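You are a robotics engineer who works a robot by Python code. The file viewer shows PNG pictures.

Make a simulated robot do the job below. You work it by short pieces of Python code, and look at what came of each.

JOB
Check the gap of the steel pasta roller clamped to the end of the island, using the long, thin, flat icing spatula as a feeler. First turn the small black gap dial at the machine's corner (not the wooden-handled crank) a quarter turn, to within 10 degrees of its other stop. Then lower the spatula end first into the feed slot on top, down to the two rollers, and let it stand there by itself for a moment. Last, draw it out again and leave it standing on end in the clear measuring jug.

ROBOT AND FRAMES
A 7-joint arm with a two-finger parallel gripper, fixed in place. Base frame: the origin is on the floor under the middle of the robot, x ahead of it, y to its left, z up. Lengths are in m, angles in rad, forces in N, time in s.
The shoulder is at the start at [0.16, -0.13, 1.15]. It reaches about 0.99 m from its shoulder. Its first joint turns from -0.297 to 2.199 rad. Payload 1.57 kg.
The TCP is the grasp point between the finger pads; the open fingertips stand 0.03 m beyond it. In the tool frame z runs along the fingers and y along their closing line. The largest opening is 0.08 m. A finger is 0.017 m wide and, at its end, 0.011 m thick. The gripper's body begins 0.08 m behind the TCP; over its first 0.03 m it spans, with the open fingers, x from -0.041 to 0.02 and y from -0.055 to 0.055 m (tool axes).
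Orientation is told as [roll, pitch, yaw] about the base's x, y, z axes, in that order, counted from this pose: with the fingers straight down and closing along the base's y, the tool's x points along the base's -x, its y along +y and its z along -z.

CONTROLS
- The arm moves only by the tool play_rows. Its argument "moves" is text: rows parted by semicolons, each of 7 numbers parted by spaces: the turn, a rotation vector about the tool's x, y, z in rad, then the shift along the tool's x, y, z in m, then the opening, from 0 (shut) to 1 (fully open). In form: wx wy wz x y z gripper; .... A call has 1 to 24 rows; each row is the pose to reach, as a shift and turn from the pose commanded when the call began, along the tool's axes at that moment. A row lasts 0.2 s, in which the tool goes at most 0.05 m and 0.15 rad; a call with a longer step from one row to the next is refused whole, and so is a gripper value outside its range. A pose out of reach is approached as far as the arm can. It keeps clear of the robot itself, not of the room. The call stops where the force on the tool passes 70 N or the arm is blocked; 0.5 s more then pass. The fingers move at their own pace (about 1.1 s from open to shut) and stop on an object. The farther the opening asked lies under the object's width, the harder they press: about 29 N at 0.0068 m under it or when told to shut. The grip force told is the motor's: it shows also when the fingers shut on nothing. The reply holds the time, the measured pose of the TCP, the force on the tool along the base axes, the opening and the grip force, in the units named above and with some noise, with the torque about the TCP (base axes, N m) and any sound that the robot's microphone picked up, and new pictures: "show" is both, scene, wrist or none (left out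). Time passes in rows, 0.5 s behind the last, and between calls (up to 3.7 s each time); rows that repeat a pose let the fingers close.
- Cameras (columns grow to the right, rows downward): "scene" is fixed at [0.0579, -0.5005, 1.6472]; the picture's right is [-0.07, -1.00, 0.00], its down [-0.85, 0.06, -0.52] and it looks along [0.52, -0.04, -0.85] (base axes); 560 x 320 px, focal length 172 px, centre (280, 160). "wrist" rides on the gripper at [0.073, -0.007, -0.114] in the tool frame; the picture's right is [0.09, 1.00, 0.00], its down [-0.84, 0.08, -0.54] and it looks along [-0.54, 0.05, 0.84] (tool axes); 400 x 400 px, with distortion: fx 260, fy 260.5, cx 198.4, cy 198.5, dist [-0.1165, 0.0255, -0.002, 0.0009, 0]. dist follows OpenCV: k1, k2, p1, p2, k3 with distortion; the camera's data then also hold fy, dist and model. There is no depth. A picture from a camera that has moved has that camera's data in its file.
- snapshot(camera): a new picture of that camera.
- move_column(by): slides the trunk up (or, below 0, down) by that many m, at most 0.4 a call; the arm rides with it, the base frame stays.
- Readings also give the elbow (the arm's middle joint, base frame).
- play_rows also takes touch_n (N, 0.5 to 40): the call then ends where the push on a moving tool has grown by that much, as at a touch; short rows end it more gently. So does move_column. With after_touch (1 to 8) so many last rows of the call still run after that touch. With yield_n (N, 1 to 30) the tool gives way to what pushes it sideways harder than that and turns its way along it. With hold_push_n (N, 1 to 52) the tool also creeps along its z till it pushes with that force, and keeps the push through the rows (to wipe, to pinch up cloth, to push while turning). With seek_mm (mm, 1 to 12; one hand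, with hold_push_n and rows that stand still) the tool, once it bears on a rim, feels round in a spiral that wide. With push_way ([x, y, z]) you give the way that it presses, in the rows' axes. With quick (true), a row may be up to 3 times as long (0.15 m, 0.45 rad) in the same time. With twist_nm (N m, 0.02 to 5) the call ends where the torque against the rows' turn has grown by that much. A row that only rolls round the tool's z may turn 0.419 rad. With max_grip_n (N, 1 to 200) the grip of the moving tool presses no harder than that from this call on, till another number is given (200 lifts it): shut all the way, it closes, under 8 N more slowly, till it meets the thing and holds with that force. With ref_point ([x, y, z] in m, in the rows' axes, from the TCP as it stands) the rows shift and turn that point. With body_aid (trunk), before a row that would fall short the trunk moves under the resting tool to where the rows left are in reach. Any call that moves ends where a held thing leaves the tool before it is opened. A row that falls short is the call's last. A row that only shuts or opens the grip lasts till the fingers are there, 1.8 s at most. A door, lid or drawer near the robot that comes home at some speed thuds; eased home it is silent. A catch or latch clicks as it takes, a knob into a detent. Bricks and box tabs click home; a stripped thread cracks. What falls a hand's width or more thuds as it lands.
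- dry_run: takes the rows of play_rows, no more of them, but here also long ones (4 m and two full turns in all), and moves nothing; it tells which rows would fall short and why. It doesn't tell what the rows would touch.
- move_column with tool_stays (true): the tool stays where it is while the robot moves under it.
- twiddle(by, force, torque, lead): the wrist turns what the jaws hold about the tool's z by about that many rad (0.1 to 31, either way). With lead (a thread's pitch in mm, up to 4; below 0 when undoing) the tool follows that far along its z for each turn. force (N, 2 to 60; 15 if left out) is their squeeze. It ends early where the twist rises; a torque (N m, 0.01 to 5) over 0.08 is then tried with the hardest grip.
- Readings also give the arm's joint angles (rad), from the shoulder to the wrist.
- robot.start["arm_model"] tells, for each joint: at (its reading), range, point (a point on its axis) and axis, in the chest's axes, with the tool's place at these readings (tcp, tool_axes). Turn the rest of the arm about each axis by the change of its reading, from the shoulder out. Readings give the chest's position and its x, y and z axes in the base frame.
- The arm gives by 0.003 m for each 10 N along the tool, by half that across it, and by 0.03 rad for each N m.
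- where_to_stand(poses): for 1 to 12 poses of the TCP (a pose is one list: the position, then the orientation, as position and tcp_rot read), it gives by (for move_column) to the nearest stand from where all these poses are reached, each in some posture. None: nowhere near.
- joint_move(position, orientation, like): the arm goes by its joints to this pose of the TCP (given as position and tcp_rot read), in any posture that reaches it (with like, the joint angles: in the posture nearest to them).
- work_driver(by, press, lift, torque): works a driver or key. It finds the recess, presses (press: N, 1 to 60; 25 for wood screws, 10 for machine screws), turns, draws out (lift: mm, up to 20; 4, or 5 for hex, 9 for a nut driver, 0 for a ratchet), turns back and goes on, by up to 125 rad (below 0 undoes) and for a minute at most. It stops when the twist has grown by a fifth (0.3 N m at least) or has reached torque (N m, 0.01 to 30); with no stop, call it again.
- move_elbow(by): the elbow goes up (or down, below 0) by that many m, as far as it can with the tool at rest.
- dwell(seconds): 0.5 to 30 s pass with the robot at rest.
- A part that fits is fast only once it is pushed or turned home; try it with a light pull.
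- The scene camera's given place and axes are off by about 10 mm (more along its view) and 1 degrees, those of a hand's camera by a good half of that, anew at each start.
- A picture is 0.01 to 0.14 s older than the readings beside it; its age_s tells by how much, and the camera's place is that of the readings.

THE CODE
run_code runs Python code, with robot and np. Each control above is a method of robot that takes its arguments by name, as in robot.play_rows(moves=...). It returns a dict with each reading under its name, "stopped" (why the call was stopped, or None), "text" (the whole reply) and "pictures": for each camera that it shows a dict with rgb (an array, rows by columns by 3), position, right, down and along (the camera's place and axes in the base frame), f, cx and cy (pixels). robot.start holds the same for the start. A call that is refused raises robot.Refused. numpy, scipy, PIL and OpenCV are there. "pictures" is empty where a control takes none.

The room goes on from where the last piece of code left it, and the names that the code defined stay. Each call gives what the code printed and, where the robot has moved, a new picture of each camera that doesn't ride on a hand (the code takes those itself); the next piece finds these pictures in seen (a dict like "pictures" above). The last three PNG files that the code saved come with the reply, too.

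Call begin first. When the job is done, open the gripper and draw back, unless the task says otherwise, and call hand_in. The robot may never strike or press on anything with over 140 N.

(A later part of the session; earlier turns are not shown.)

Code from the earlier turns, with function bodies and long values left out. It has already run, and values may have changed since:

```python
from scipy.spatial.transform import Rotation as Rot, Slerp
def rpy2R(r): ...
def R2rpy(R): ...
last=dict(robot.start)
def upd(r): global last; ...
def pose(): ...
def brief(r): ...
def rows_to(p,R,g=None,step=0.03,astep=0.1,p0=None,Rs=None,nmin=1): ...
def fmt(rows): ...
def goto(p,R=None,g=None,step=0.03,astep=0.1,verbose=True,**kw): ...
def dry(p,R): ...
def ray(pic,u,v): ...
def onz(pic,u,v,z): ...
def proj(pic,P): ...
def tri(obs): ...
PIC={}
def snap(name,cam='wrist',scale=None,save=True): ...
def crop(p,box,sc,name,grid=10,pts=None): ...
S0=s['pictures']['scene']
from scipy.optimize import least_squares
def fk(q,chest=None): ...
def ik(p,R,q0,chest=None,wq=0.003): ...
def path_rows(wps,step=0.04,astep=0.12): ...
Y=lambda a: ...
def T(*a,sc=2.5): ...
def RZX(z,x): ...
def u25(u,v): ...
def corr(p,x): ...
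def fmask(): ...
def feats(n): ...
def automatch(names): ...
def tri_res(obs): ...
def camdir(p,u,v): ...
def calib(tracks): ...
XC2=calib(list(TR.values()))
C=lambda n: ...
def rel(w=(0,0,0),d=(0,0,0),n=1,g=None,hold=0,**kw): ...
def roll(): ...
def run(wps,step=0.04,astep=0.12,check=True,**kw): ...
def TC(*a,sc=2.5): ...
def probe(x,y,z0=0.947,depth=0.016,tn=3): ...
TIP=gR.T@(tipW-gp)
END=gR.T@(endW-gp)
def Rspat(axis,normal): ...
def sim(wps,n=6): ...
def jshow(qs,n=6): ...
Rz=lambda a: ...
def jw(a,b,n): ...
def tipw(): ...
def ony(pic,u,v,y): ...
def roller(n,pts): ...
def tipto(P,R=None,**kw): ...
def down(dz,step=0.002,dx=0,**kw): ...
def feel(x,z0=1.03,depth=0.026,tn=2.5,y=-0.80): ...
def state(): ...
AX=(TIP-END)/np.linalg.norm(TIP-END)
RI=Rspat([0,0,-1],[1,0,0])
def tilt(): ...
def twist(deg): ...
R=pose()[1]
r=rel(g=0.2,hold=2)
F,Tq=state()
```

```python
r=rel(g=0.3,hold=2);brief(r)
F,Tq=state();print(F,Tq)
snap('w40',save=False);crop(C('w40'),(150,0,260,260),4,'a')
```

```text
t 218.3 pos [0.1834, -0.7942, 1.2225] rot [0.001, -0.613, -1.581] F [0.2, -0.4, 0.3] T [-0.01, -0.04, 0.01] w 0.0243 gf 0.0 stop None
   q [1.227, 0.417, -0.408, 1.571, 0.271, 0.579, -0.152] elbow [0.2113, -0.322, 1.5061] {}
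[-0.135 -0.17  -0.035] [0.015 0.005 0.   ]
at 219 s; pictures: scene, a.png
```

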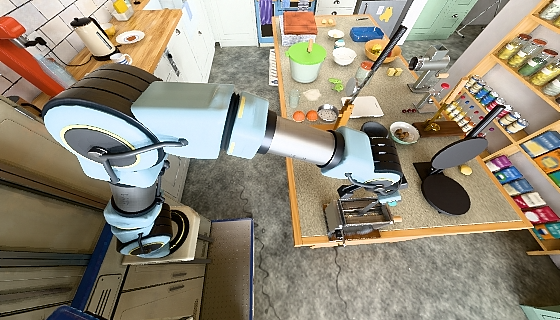

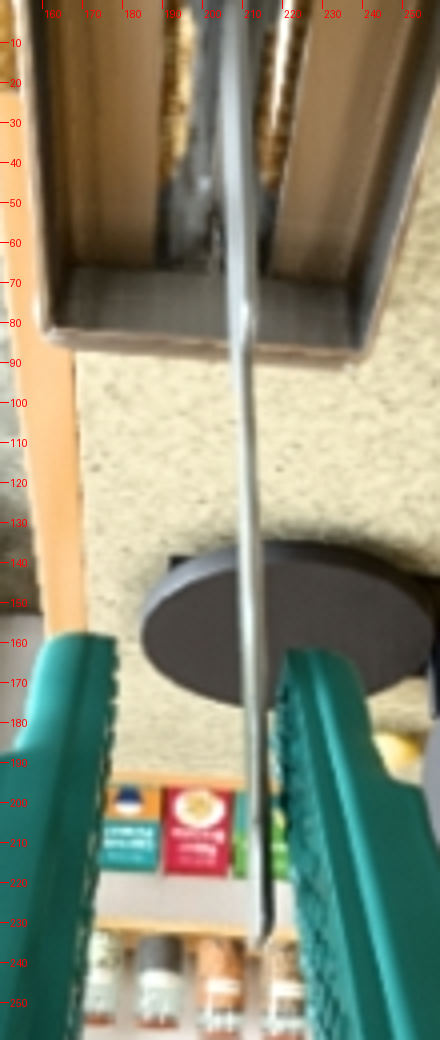

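```python
def handle(show=None):
    p=snap('tmp',save=False);g=p['rgb'].astype(float).mean(2)[142:154].mean(0)
    u=np.arange(188,250);s=g[188:250];bg=np.median(s);w=np.clip(s-bg-25,0,None)
    k=np.argmax(w);m=np.abs(u-u[k])<6
    uc=(u[m]*w[m]).sum()/w[m].sum()
    P=ony(corr(p,XC2),uc,147.5,-0.797)
    if show: crop(p,(150,0,260,260),4,show)
    return round(uc,1),np.round(P,4)
print(handle())
for i in range(14):
    R=pose()[1];r=rel(d=R.T@np.array([-0.001,0,0]),n=2);upd(robot.dwell(seconds=0.6))
    h=handle();print(last['position'],h)
    if h[0]<206: break
print(handle('a'))
```

```text
(np.float64(211.5), array([ 0.1889, -0.797 ,  1.1908]))
[0.1822, -0.7946, 1.2227] (np.float64(212.1), array([ 0.1895, -0.797 ,  1.1894]))
[0.1807, -0.7939, 1.224] (np.float64(212.5), array([ 0.1881, -0.797 ,  1.1891]))
[0.1807, -0.7939, 1.224] (np.float64(212.5), array([ 0.188 , -0.797 ,  1.1891]))
[0.1799, -0.7947, 1.2225] (np.float64(213.0), array([ 0.1864, -0.797 ,  1.1884]))
[0.1781, -0.795, 1.2225] (np.float64(213.3), array([ 0.1862, -0.797 ,  1.1879]))
[0.178, -0.7943, 1.2234] (np.float64(213.7), array([ 0.1843, -0.797 ,  1.1898]))
[0.1764, -0.7939, 1.2219] (np.float64(213.7), array([ 0.1843, -0.797 ,  1.1885]))
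[0.1751, -0.7935, 1.2218] (np.float64(214.8), array([ 0.1828, -0.797 ,  1.1893]))
[0.1732, -0.7953, 1.2225] (np.float64(215.3), array([ 0.1827, -0.797 ,  1.1886]))
[0.1737, -0.7937, 1.2226] (np.float64(215.4), array([ 0.181 , -0.797 ,  1.1898]))
[0.1706, -0.7954, 1.2227] (np.float64(215.4), array([ 0.1794, -0.797 ,  1.1892]))
[0.1712, -0.7953, 1.2223] (np.float64(215.4), array([ 0.1794, -0.797 ,  1.1883]))
[0.1696, -0.796, 1.2223] (np.float64(189.9), array([ 0.1621, -0.797 ,  1.1897]))
(np.float64(189.9), array([ 0.1621, -0.797 ,  1.1897]))
at 236 s; pictures: scene, a.png
```

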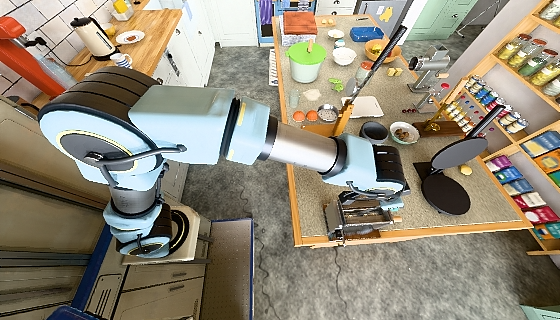

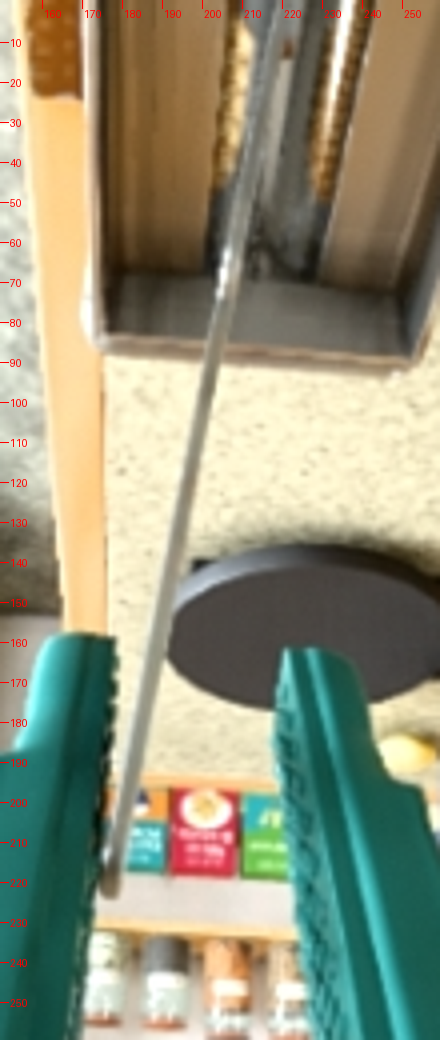

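```python
snap('w41');snap('s41','scene',save=False)
crop(C('w41'),(160,0,250,120),8,'a');crop(C('w40'),(160,0,250,120),8,'b')
for n,e,s_ in(('w40',(214.5,235.5),(210.5,84)),('w41',(176.8,224),(205.5,76))):
    for y in(-0.790,-0.795,-0.80):
        print(n,y,ony(C(n),*e,y),ony(C(n),*s_,y))
```

```text
w40 -0.79 [ 0.1908 -0.79    1.2438] [ 0.1865 -0.79    1.1489]
w40 -0.795 [ 0.1914 -0.795   1.2426] [ 0.1869 -0.795   1.1437]
w40 -0.8 [ 0.192  -0.8     1.2413] [ 0.1873 -0.8     1.1385]
w41 -0.79 [ 0.1583 -0.79    1.237 ] [ 0.1687 -0.79    1.1404]
w41 -0.795 [ 0.1581 -0.795   1.2356] [ 0.169 -0.795  1.135]
w41 -0.8 [ 0.1579 -0.8     1.2342] [ 0.1693 -0.8     1.1295]
at 236 s; pictures: w41.png, a.png, b.png
```

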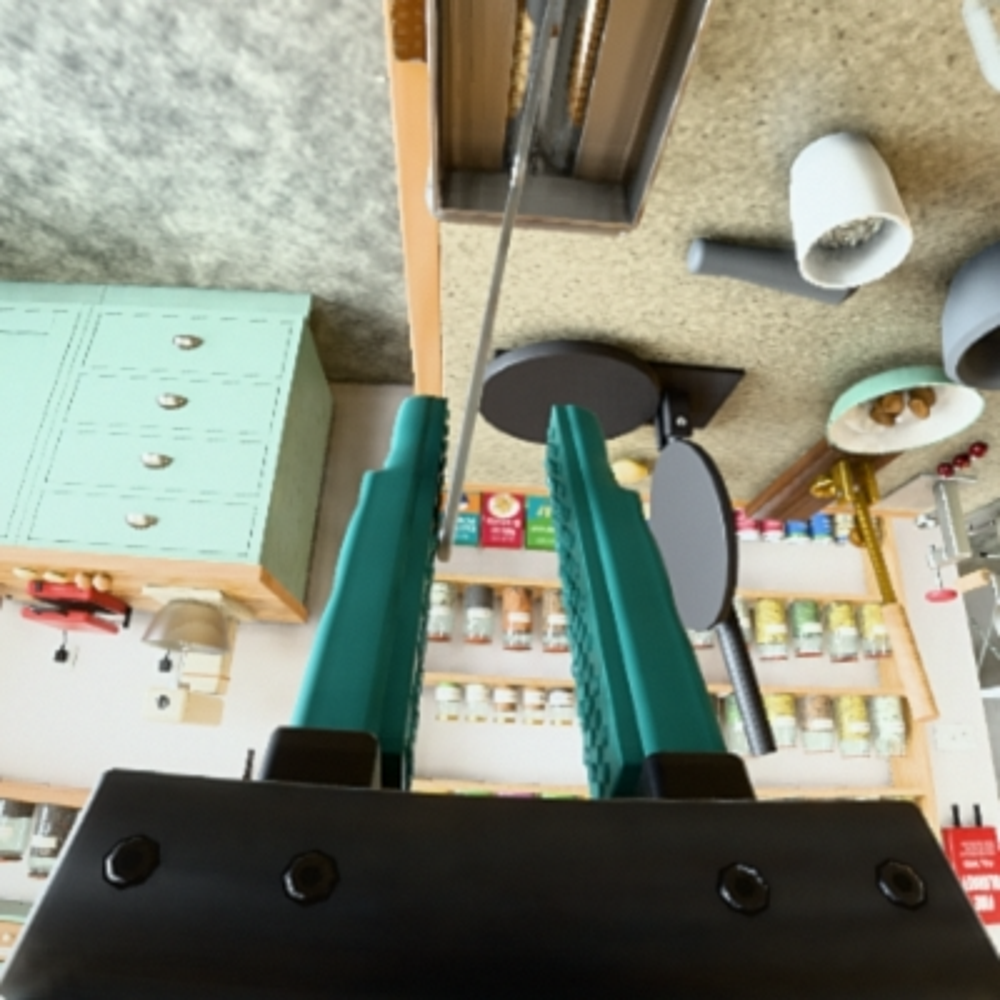

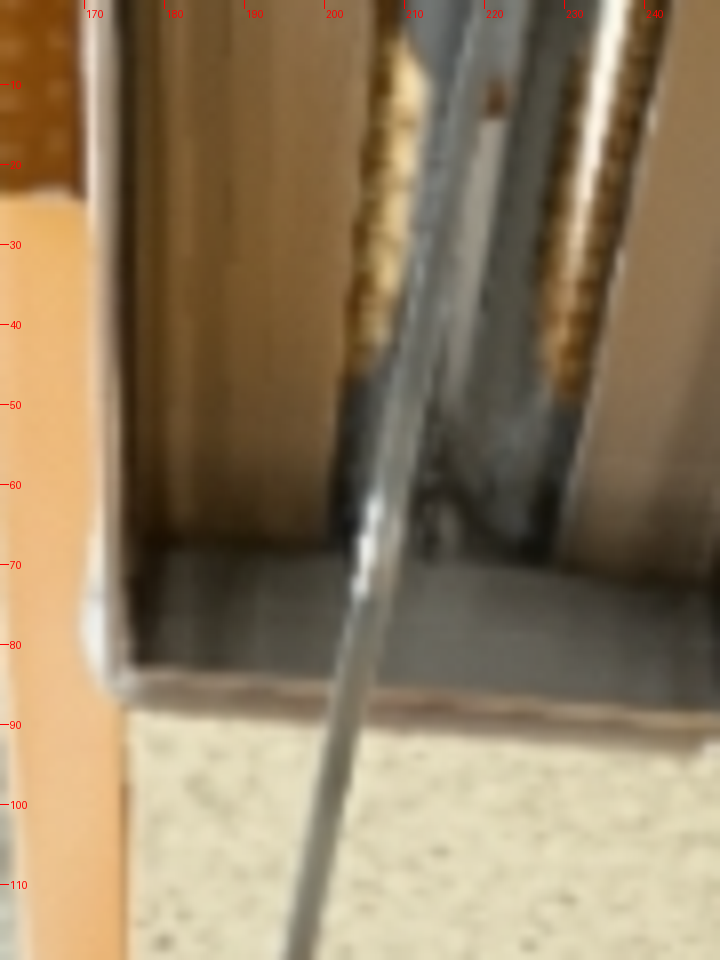

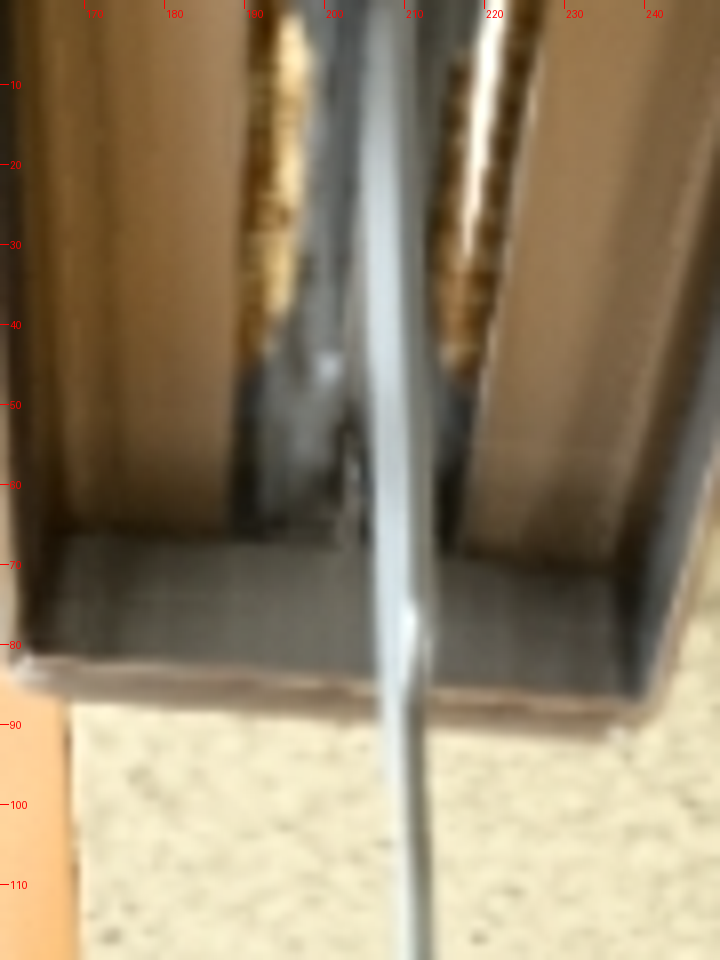

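```python
Ry=lambda a:Rot.from_euler('y',a,degrees=True).as_matrix()
p,R=pose()
cpt=np.array([0.1575,-0.797,1.212])
w=R.T@np.array([0,np.radians(-5.5),0])
r=rel(w=w,d=R.T@np.array([0,0.001,-0.004]),n=6,ref_point=list(R.T@(cpt-p)));brief(r)
snap('w42',save=False);crop(C('w42'),(150,0,260,260),4,'a')
for g in (0.25,0.2,0.15):
    r=rel(d=(0,-0.002,0),n=1,g=g,hold=1);print(r['position'],r['grip_width'])
snap('w43',save=False);crop(C('w43'),(150,0,260,260),4,'b');print(tilt())
```

```text
t 237.9 pos [0.1698, -0.7915, 1.2189] rot [0.115, -0.613, -1.647] F [0.7, -0.2, 0.2] T [-0.04, -0.01, -0.03] w 0.0243 gf 0.1 stop None
   q [1.344, 0.405, -0.323, 1.59, 0.4, 0.576, -0.262] elbow [0.1938, -0.3201, 1.5071] {}
[0.1664, -0.794, 1.2198] 0.0201
[0.1661, -0.7946, 1.2184] 0.0164
[0.1632, -0.7944, 1.2193] 0.0121
[-5.68 -0.02 -0.67]
at 240 s; pictures: scene, a.png, b.png
```

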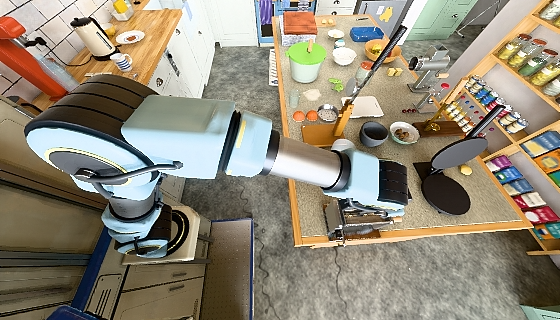

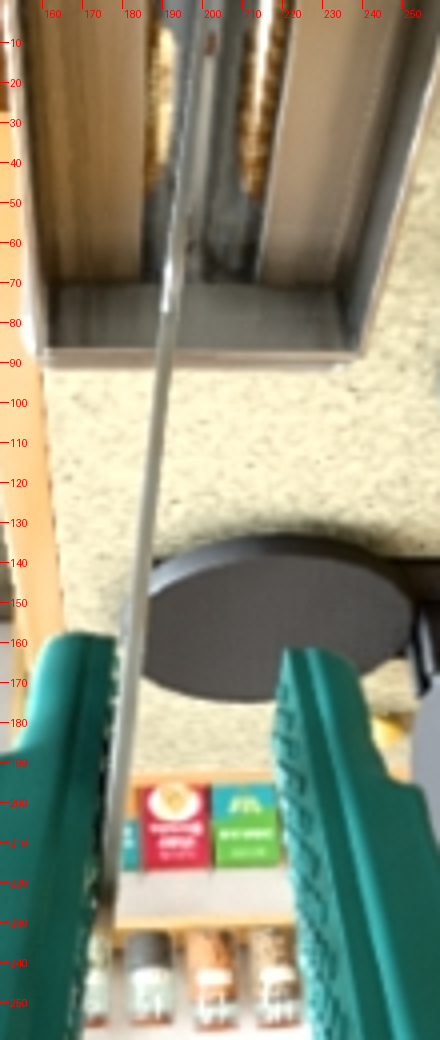

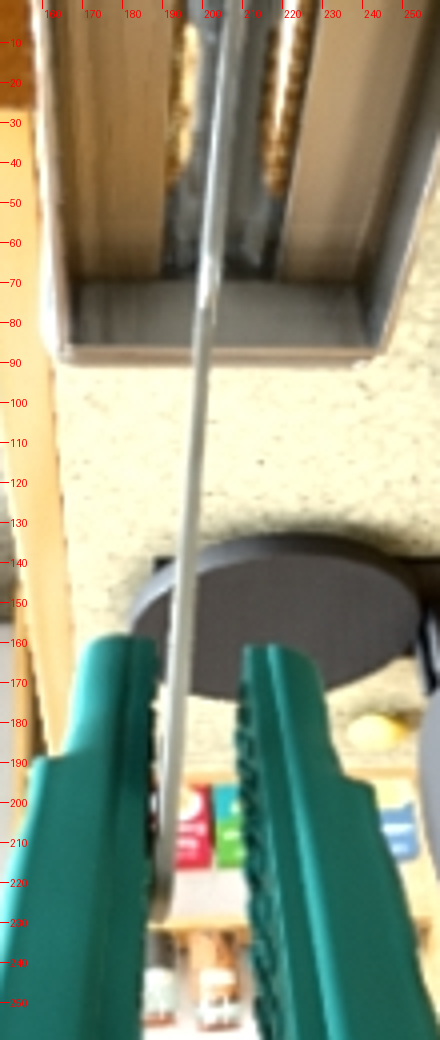

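```python
rel(d=(0,-0.003,0),n=1)
r=rel(g=0,hold=3);brief(r)
snap('w44',save=False);crop(C('w44'),(150,0,260,260),4,'a')
F,Tq=state();print(F,Tq,tipw(),tilt())
```

```text
t 241.5 pos [0.1606, -0.7935, 1.2197] rot [0.129, -0.608, -1.656] F [1.0, 0.1, -0.1] T [0.02, -0.21, -0.01] w 0.0033 gf 29.0 stop None
   q [1.379, 0.407, -0.307, 1.587, 0.426, 0.586, -0.295] elbow [0.1844, -0.3213, 1.5075] {}
[ 1.335 -0.085 -0.125] [-0.02  -0.235  0.   ] [ 0.1822 -0.7989  1.0171] [-6.06 -0.1  -0.64]
at 243 s; pictures: scene, a.png
```

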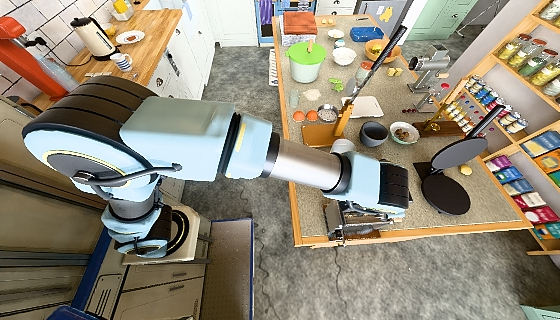

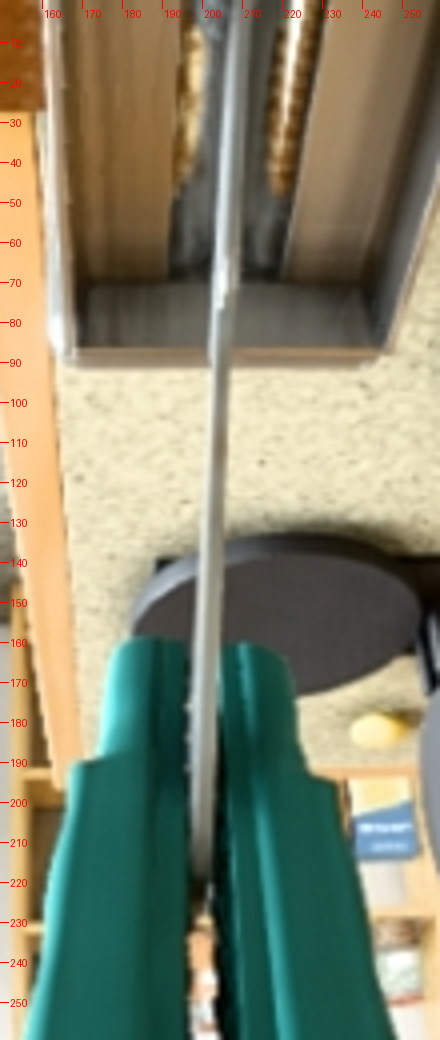

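```python
TIP=TIP+AX*0.004;END=END+AX*0.004
def null(n=3):
    for i in range(n):
        F,Tq=state();print('  null',tipw(),F,Tq,tilt())
        if abs(Tq[1])<0.05 and abs(Tq[0])<0.08: break
        R=pose()[1];rel(d=R.T@np.array([np.clip(-Tq[1]*0.007,-.002,.002),np.clip(Tq[0]*0.005,-.001,.001),0]),n=2)
def push(d=0.008,tn=3):
    r=rel(d=AX*d,n=int(round(d/0.001)),touch_n=tn);F,Tq=state();print('push',tipw(),F,Tq,tilt(),r['stopped'] and r['stopped'][:20]);return r
def lean(deg):
    R=pose()[1];rel(w=R.T@np.array([0,np.radians(deg),0]),n=max(2,int(abs(deg)*1.5)),ref_point=list(TIP))
null();r=push()
```

```text
null [ 0.1826 -0.7989  1.0131] [ 1.5   -0.07  -0.205] [-0.015 -0.27   0.005] [-6.06 -0.1  -0.64]
  null [ 0.1842 -0.7991  1.0119] [0.495 0.07  2.635] [-0.05  -0.13  -0.005] [-5.9   0.12 -0.72]
  null [ 0.184  -0.7987  1.0136] [0.025 0.285 2.66 ] [ 0.065 -0.05  -0.015] [-5.68 -0.08 -0.67]
push [ 0.1834 -0.7995  1.012 ] [0.275 0.265 0.13 ] [ 0.06  -0.035  0.005] [-5.92 -0.06 -0.62] stopped in row 3: th
at 250 s; pictures: scene
```

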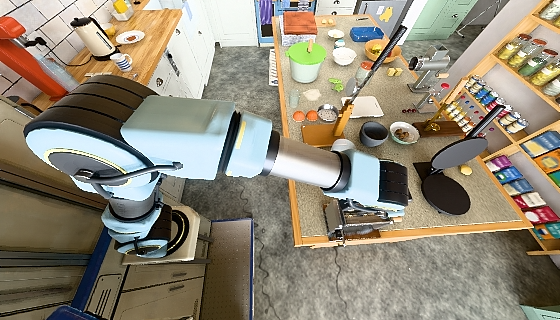

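```python
for k in range(3):
    lean(1.8);null(2);r=push()
    if not r['stopped']: break
snap('w45',save=False);crop(C('w45'),(150,0,260,260),4,'a')
```

```text
null [ 0.1842 -0.7996  1.0122] [ 0.22  -0.365  0.72 ] [-0.03  -0.04  -0.015] [-4.16  0.22 -0.67]
push [ 0.1847 -0.7989  1.0126] [ 0.15 -0.19 -0.13] [-0.045 -0.01  -0.005] [-3.79  0.14 -0.65] stopped in row 3: th
  null [ 0.1841 -0.7997  1.0124] [ 0.605  0.12  -0.305] [ 0.04  -0.035  0.03 ] [-2.25 -0.11 -0.55]
push [ 0.1841 -0.7995  1.0124] [ 0.12  -0.005 -0.885] [-0.02   0.015 -0.02 ] [-2.11 -0.17 -0.65] stopped in row 3: th
  null [ 0.1831 -0.7998  1.0131] [ 0.045 -0.605  0.315] [-0.175 -0.03   0.035] [-0.23  0.41 -0.76]
  null [ 0.184  -0.7997  1.0128] [-0.105 -0.125  2.035] [-0.04   0.01   0.025] [-0.32  0.18 -0.64]
push [ 0.1837 -0.799   1.0121] [ 0.11   0.09  -0.725] [0.015 0.005 0.015] [-0.42 -0.1  -0.69] stopped in row 3: th
at 263 s; pictures: scene, a.png
```

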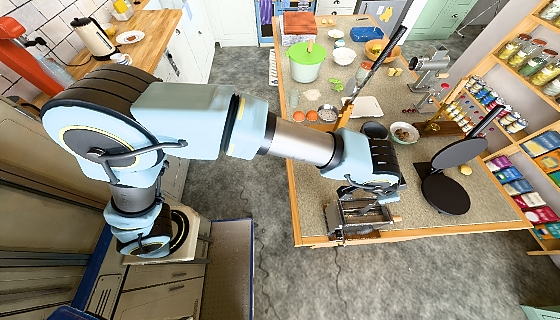

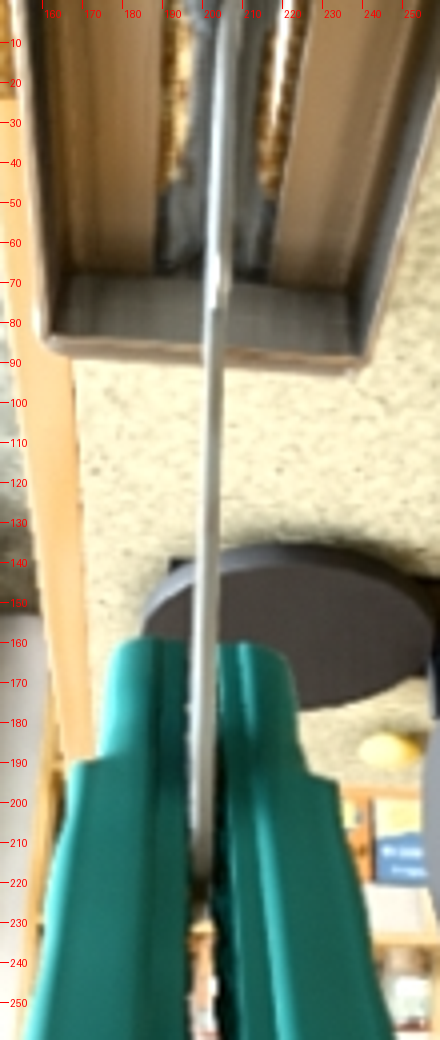

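```python
r=rel(d=AX*0.0012,n=2);F,Tq=state();print(tipw(),F,Tq,tilt())
r=rel(g=0.2,hold=2);F,Tq=state()
print(handle('a'),last['position'])
r=rel(g=0.4,hold=2);F,Tq=state()
print(handle('b'),last['position'])
```

```text
[ 0.1835 -0.7994  1.0121] [-0.11   0.48   2.635] [0.06 0.02 0.  ] [-0.33  0.01 -0.7 ]
(np.float64(196.9), array([ 0.1806, -0.797 ,  1.1877])) [0.183, -0.7957, 1.2208]
(np.float64(196.7), array([ 0.1807, -0.797 ,  1.1883])) [0.1844, -0.7967, 1.2197]
at 269 s; pictures: scene, a.png, b.png
```

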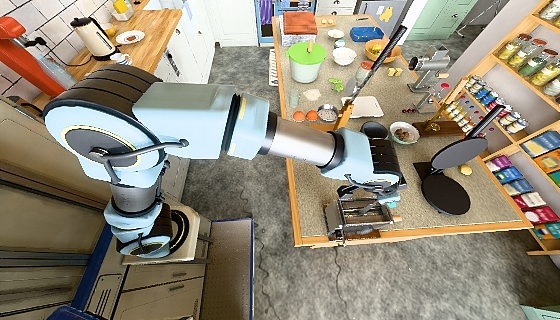

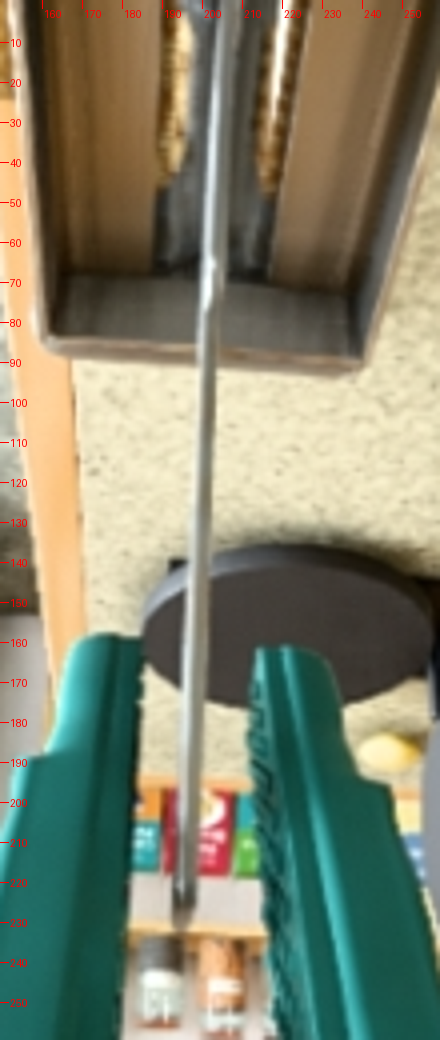

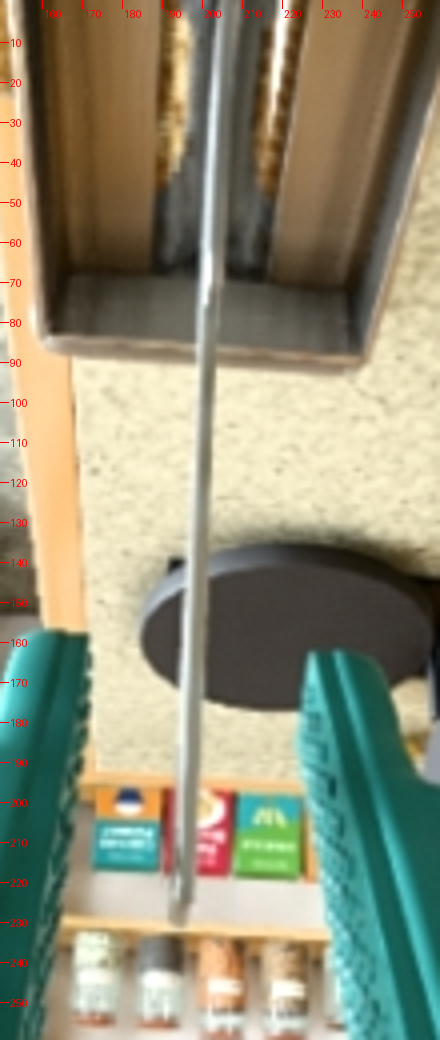

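```python
r=rel(g=0.6,hold=1)
for i in range(3):
    upd(robot.dwell(seconds=2));print(last['time'],handle(),last['position'])
r=rel(g=1.0,hold=2);upd(robot.dwell(seconds=2));print(last['time'],handle(),last['position'])
snap('w46')
standP,standR=pose()
```

```text
271.4 (np.float64(198.0), array([ 0.1808, -0.797 ,  1.188 ])) [0.1829, -0.7938, 1.22]
273.4 (np.float64(197.8), array([ 0.1807, -0.797 ,  1.188 ])) [0.1829, -0.7938, 1.22]
275.4 (np.float64(197.8), array([ 0.1806, -0.797 ,  1.188 ])) [0.1829, -0.7938, 1.2199]
278.6 (np.float64(197.3), array([ 0.1811, -0.797 ,  1.1876])) [0.1829, -0.7953, 1.2198]
at 279 s; pictures: scene, w46.png
```

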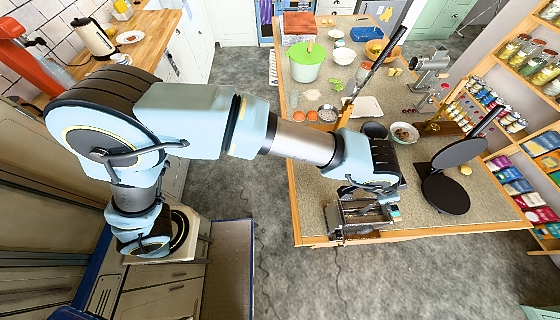

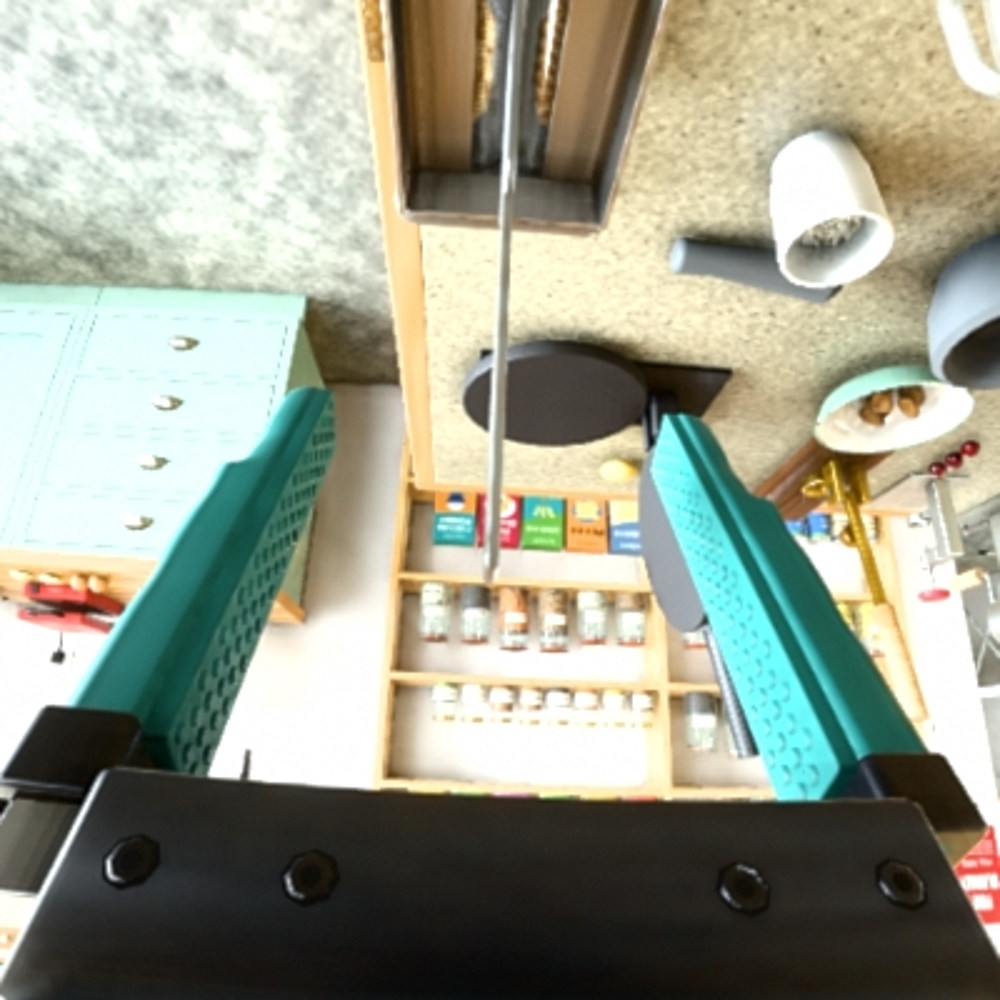

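```python
r=rel(d=(0,0,-0.09),n=6);brief(r)
p,R=pose()
goto(p+[0,0.03,0],rpy2R([0,np.radians(-15),-np.pi/2]),step=0.015,astep=0.06)
upd(robot.dwell(seconds=2))
snap('w47');crop(C('w47'),(150,70,260,220),7,'a')
snap('s47','scene',save=False);crop(PIC['s47'],(310,130,420,250),9,'b')
```

```text
t 280.2 pos [0.1838, -0.7434, 1.2939] rot [0.006, -0.614, -1.586] F [0.5, -0.1, 0.3] T [0.01, 0.03, -0.01] w 0.0799 gf 0.0 stop None
   q [1.141, 0.246, -0.464, 1.614, 0.155, 0.695, -0.063] elbow [0.1981, -0.256, 1.5346] {}
t 282.1 pos [0.1836, -0.712, 1.2935] rot [0.0, -0.26, -1.568] F [-0.6, 0.0, 0.1] T [-0.01, -0.02, 0.02] w 0.0799 gf 0.0 stop None
   q [1.199, 0.347, -0.457, 1.386, 0.175, 1.182, -0.087] elbow [0.2058, -0.2915, 1.5148] {}
at 284 s; pictures: scene, w47.png, a.png, b.png
```

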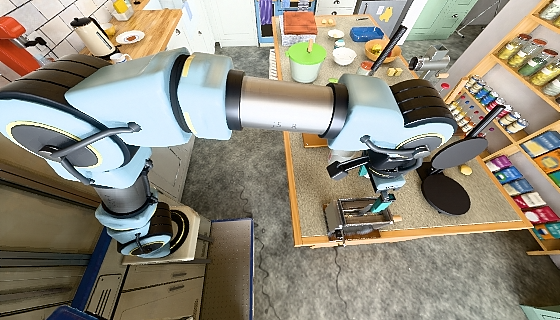

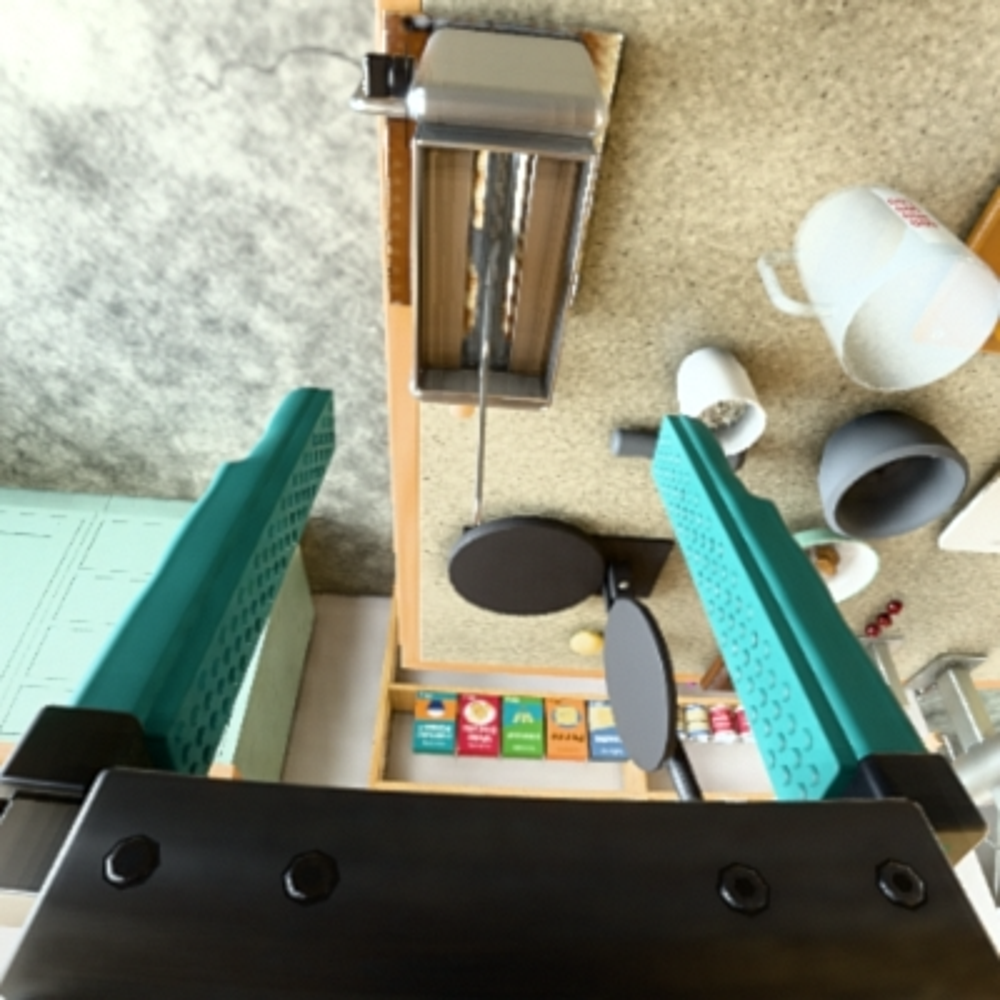

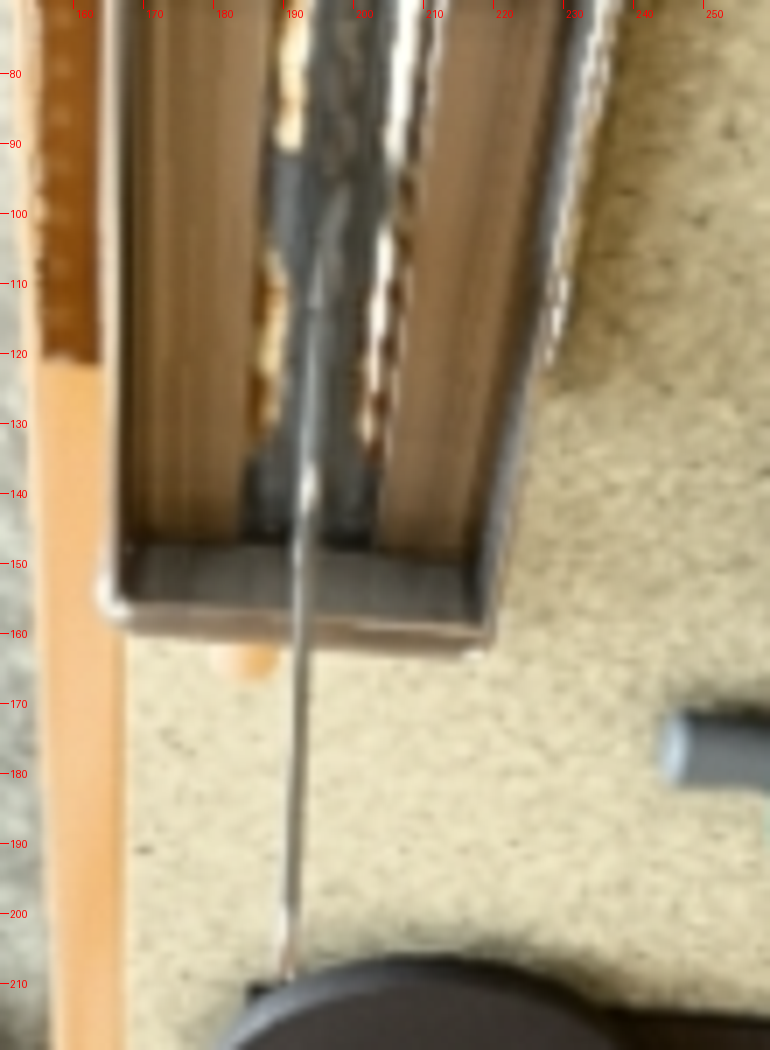

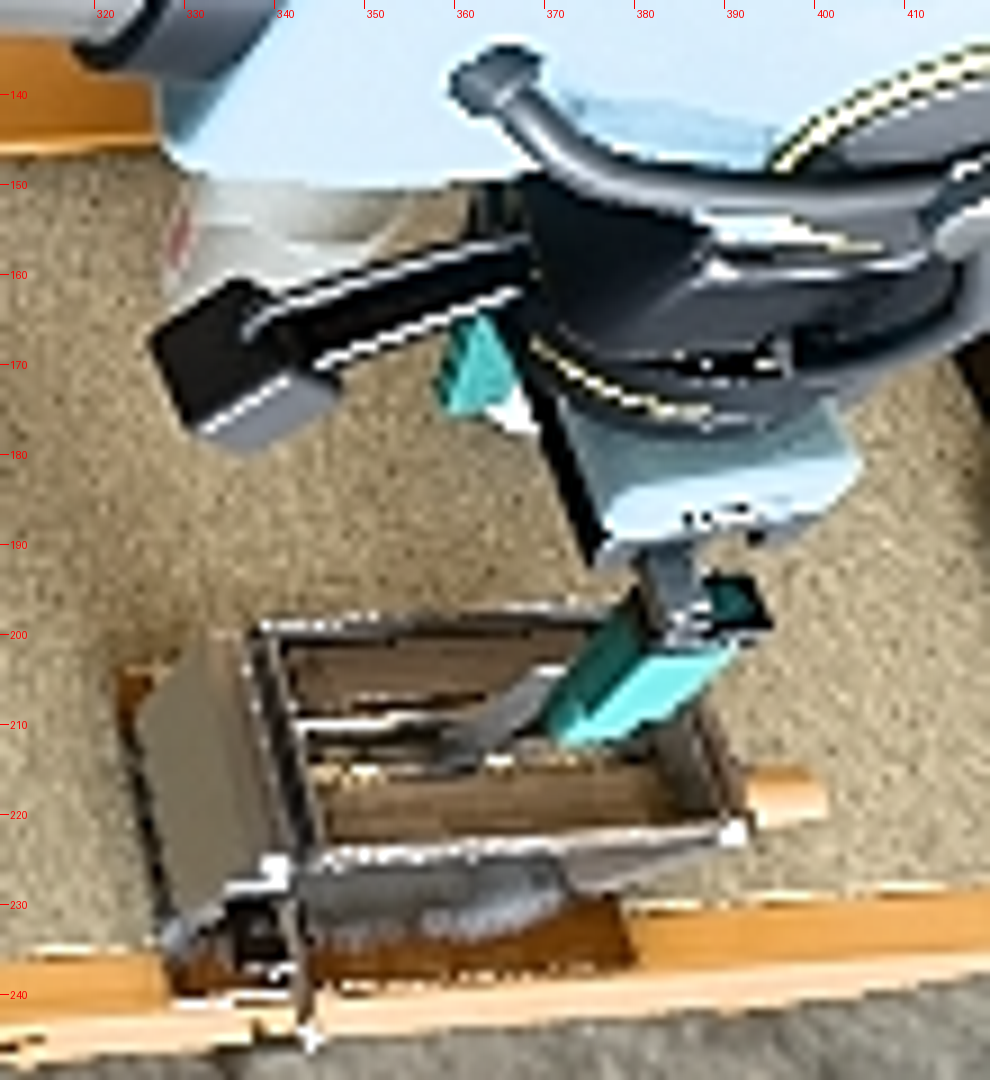

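```python
def crop2(n,box,sc,name,pts=None):
    p=dict(C(n));a=p['rgb'].astype(float);p['rgb']=(255*(a/255)**2.2).astype(np.uint8);crop(p,box,sc,name,pts=pts)
crop2('w47',(295,65,400,165),9,'a');crop2('w31',(285,0,400,85),9,'b');crop2('w3',(205,175,305,285),9,'c')
```

```text
at 284 s; pictures: a.png, b.png, c.png
```

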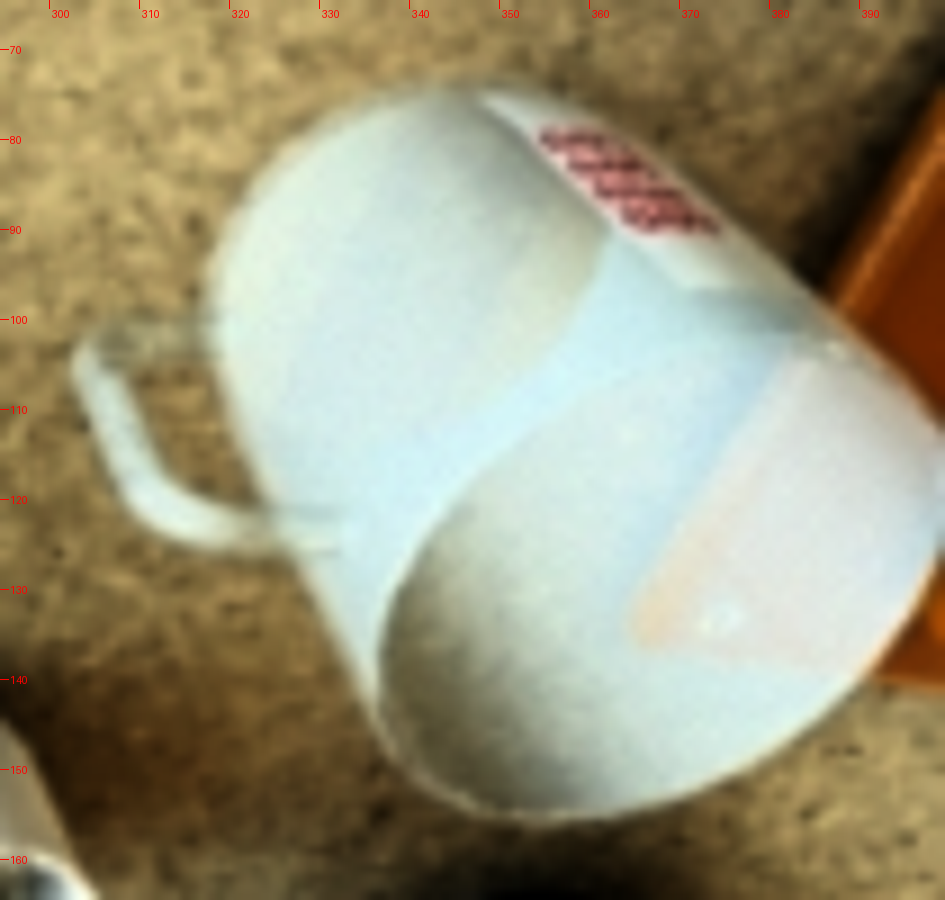

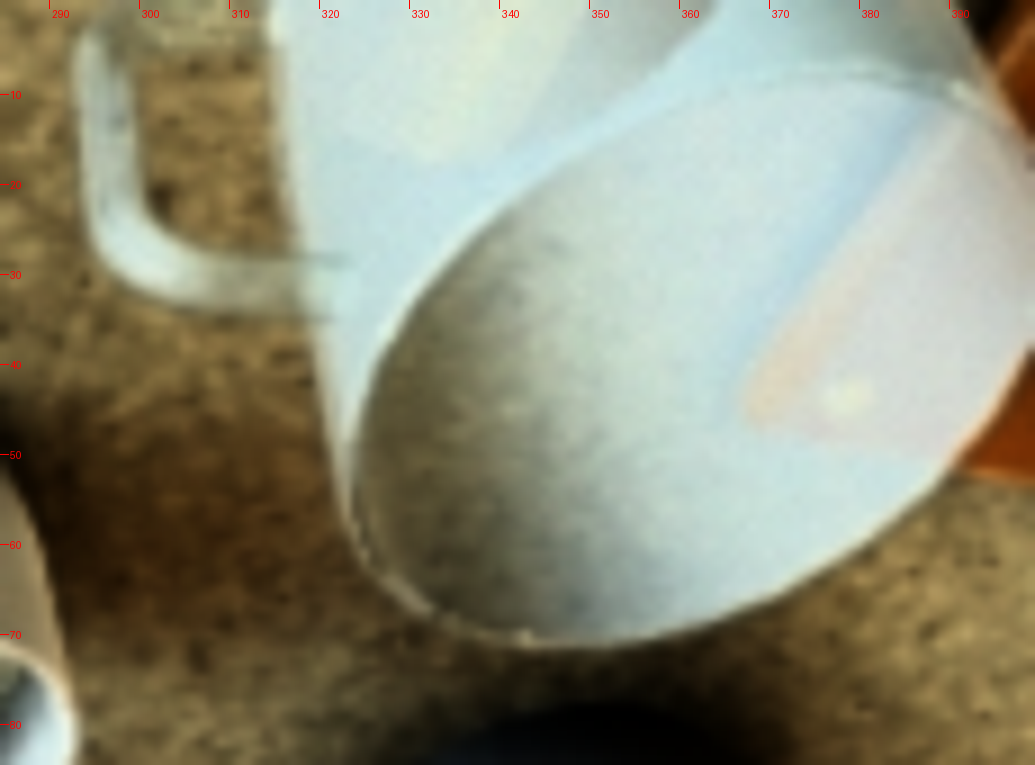

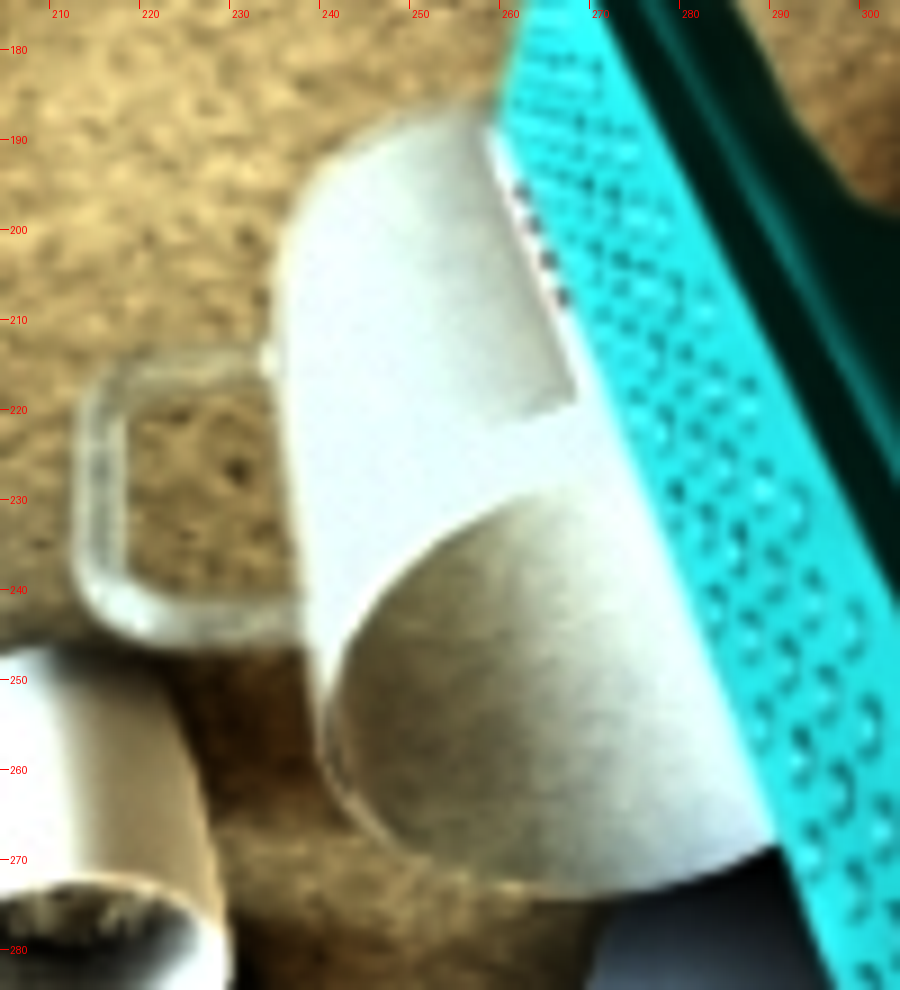

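```python
rim={'w47':[(336.3,139),(340,126),(346,117.5),(360,107),(375,102),(387,103),(398,127),(391,139),(378,149.5),(366,154),(355,155.5),(343,152)],
'w31':[(323.3,52),(327,38),(338,24),(356,11.5),(377,6.5),(391,9.5),(398,40),(388,53),(370,65.5),(348,71),(332,67.5)],
'w3':[(240.5,255),(245,242),(255,233),(248,269),(267,274),(284,271)],
'w13':[u25(563,240),u25(625,229),u25(688,247)]}
def f(x): return [np.linalg.norm(onz(C(n),u,v,x[2])[:2]-x[:2])-x[3] for n,L in rim.items() for u,v in L if n!='w13']
rr=least_squares(f,[0.46,-0.81,1.03,0.05]);print(rr.x,np.std(rr.fun));JUG=rr.x
for n,L in {'w47':[(317.5,96),(322,86),(332,77.5),(345,73.5)],'w3':[(236,198),(243,190),(253,186)]}.items():
    print([np.round(np.linalg.norm(onz(C(n),u,v,0.909)[:2]-JUG[:2]),4) for u,v in L])
# press
print('lever top',tri([(C('w5'),*u25(822,386)),(S0,1210/3,85/3)]),'lever grip low',tri([(C('w5'),*u25(725,352)),(S0,1125/3,205/3)]))
print('press cone',tri([(C('w5'),*u25(680,297)),(S0,1057/3,258/3)]))
print('cup',tri([(C('w13'),*u25(552,146)),(C('w6'),*u25(555,78)),(S0,985/3,337/3)]))
print('column top',tri([(C('w13'),*u25(651,95)),(C('w6'),*u25(655,25)),(S0,1045/3,312/3)]))
for yaw in (0,15,25):
  for z in (1.07,0.915):
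    R=Rz(yaw)@RI;p=np.array([JUG[0],JUG[1],z])-R@TIP
    qq,e=ik(p,R,np.array(last['joint angles']));print(yaw,z,p,np.round(qq,2),round(e,4),fk(qq)[2][5])
```

```text
[ 0.4604 -0.8103  1.0344  0.0502] 0.0006335712754981693
[np.float64(0.0428), np.float64(0.0422), np.float64(0.0407), np.float64(0.0402)]
[np.float64(0.0448), np.float64(0.0442), np.float64(0.0421)]
lever top (array([ 0.6279, -0.9063,  1.4188]), [array([-0.2, -1. ]), array([ 1.3, -0.1])]) lever grip low (array([ 0.6407, -0.8835,  1.2915]), [array([-0.1, -0.1]), array([0.1, 0. ])])
press cone (array([ 0.6413, -0.8249,  1.2222]), [array([-0. ,  0.1]), array([-0.1,  0. ])])
cup (array([ 0.6439, -0.7615,  1.0869]), [array([ 0.5, -0.5]), array([0. , 0.3]), array([-0.3,  0.1])])
column top (array([ 0.6357, -0.8439,  1.1391]), [array([-1.7,  0.2]), array([-1.3,  0.6]), array([ 1.8, -0.3])])
0 1.07 [ 0.4604 -0.8045  1.2777] [ 0.79  0.65 -0.53  1.07  0.08  0.92  0.4 ] 0.0 [ 0.4604 -0.6748  1.4616]
0 0.915 [ 0.4604 -0.8045  1.1227] [ 0.72  0.76 -0.58  1.36  0.19  0.56  0.38] 0.0001 [ 0.4604 -0.6748  1.3066]
15 1.07 [ 0.4589 -0.8047  1.2777] [ 0.91  0.59 -0.38  1.13  0.17  0.84  0.08] 0.0 [ 0.4253 -0.6794  1.4616]
15 0.915 [ 0.4589 -0.8047  1.1227] [ 0.9   0.69 -0.35  1.42  0.23  0.47  0.03] 0.0 [ 0.4253 -0.6794  1.3066]
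25 1.07 [ 0.4579 -0.8051  1.2777] [ 1.    0.58 -0.27  1.14  0.24  0.83 -0.16] 0.0 [ 0.4031 -0.6874  1.4616]
25 0.915 [ 0.4579 -0.8051  1.1227] [ 1.05  0.66 -0.17  1.42  0.27  0.46 -0.22] 0.0 [ 0.4032 -0.6875  1.3066]
at 284 s; pictures: none, as the robot has not moved
```

```python
Rg=Ry(-0.5)@RI
pg=np.array([0.1825,-0.795,1.2165])
run([(pg-Rg[:,2]*0.07,Rg),(pg,Rg)],0.015,0.06)
r=rel(g=0.25,hold=2);print(handle('a'),last['position'],tilt())
```

```text
t 286.6 pos [0.1825, -0.7961, 1.2159] rot [0.013, -0.611, -1.58] F [0.0, -0.2, -0.5] T [0.01, 0.01, 0.0] w 0.0799 gf 0.0 stop None
   q [1.246, 0.422, -0.393, 1.581, 0.295, 0.565, -0.182] elbow [0.2082, -0.3197, 1.5027] {}
(np.float64(199.6), array([ 0.181 , -0.797 ,  1.1857])) [0.1827, -0.7966, 1.2164] [-0.61 -0.22  0.01]
at 288 s; pictures: scene, a.png
```

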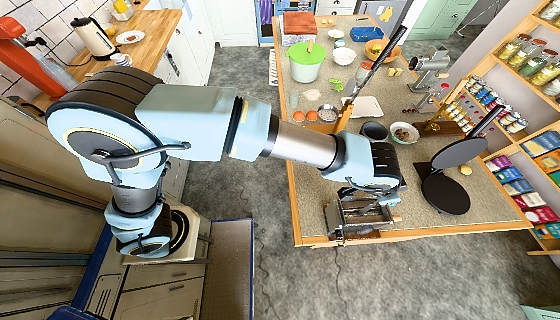

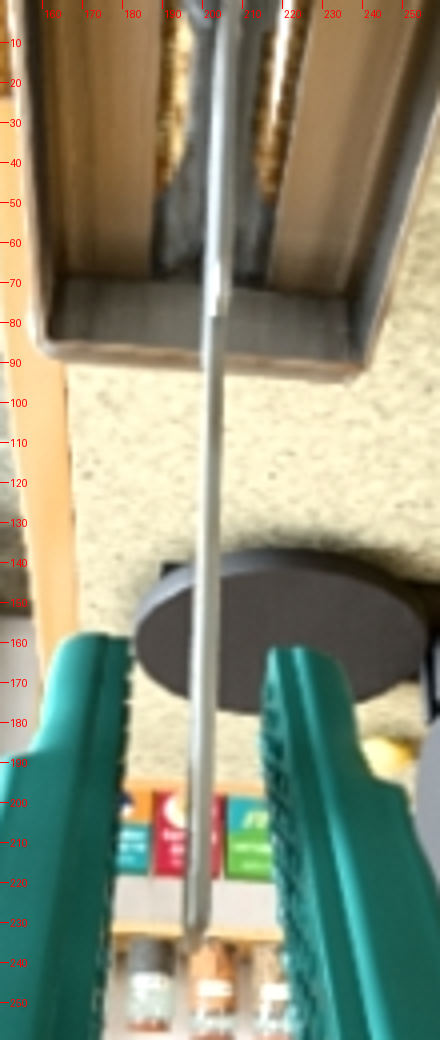

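```python
r=rel(g=0,hold=3);brief(r)
p,R=pose()
TIP=R.T@(np.array([0.1838,-0.7994,1.0121])-p);TIP[1]=0;END=TIP-AX*0.219;print(TIP)
if r['grip_force']>20 and r['grip_width']>0.002:
    r=down(-0.02,0.002,touch_n=6)
    if not r['stopped']: r=down(-0.06,0.01)
    F,Tq=state();print(F,Tq,last['grip_width'],last['grip_force'])
snap('w48')
```

```text
t 289.6 pos [0.1826, -0.7959, 1.2163] rot [0.012, -0.617, -1.581] F [0.7, -0.2, -0.1] T [-0.05, -0.05, 0.0] w 0.0028 gf 28.9 stop None
   q [1.244, 0.421, -0.393, 1.585, 0.293, 0.559, -0.182] elbow [0.2099, -0.3228, 1.5047] {}
[0.1153 0.     0.1686]
tip [ 0.1835 -0.8003  1.014 ] F [0.7, 0.7, 0.3] T [0.0, -0.02, -0.01] stopped in row 3: the force on the tool changed by as much as was asked; the commanded pose now lies on the row's line, as far along as the tool got []
[-0.07 -0.26 -0.06] [-0.06  -0.085  0.005] 0.0028 29.0
at 292 s; pictures: scene, w48.png
```

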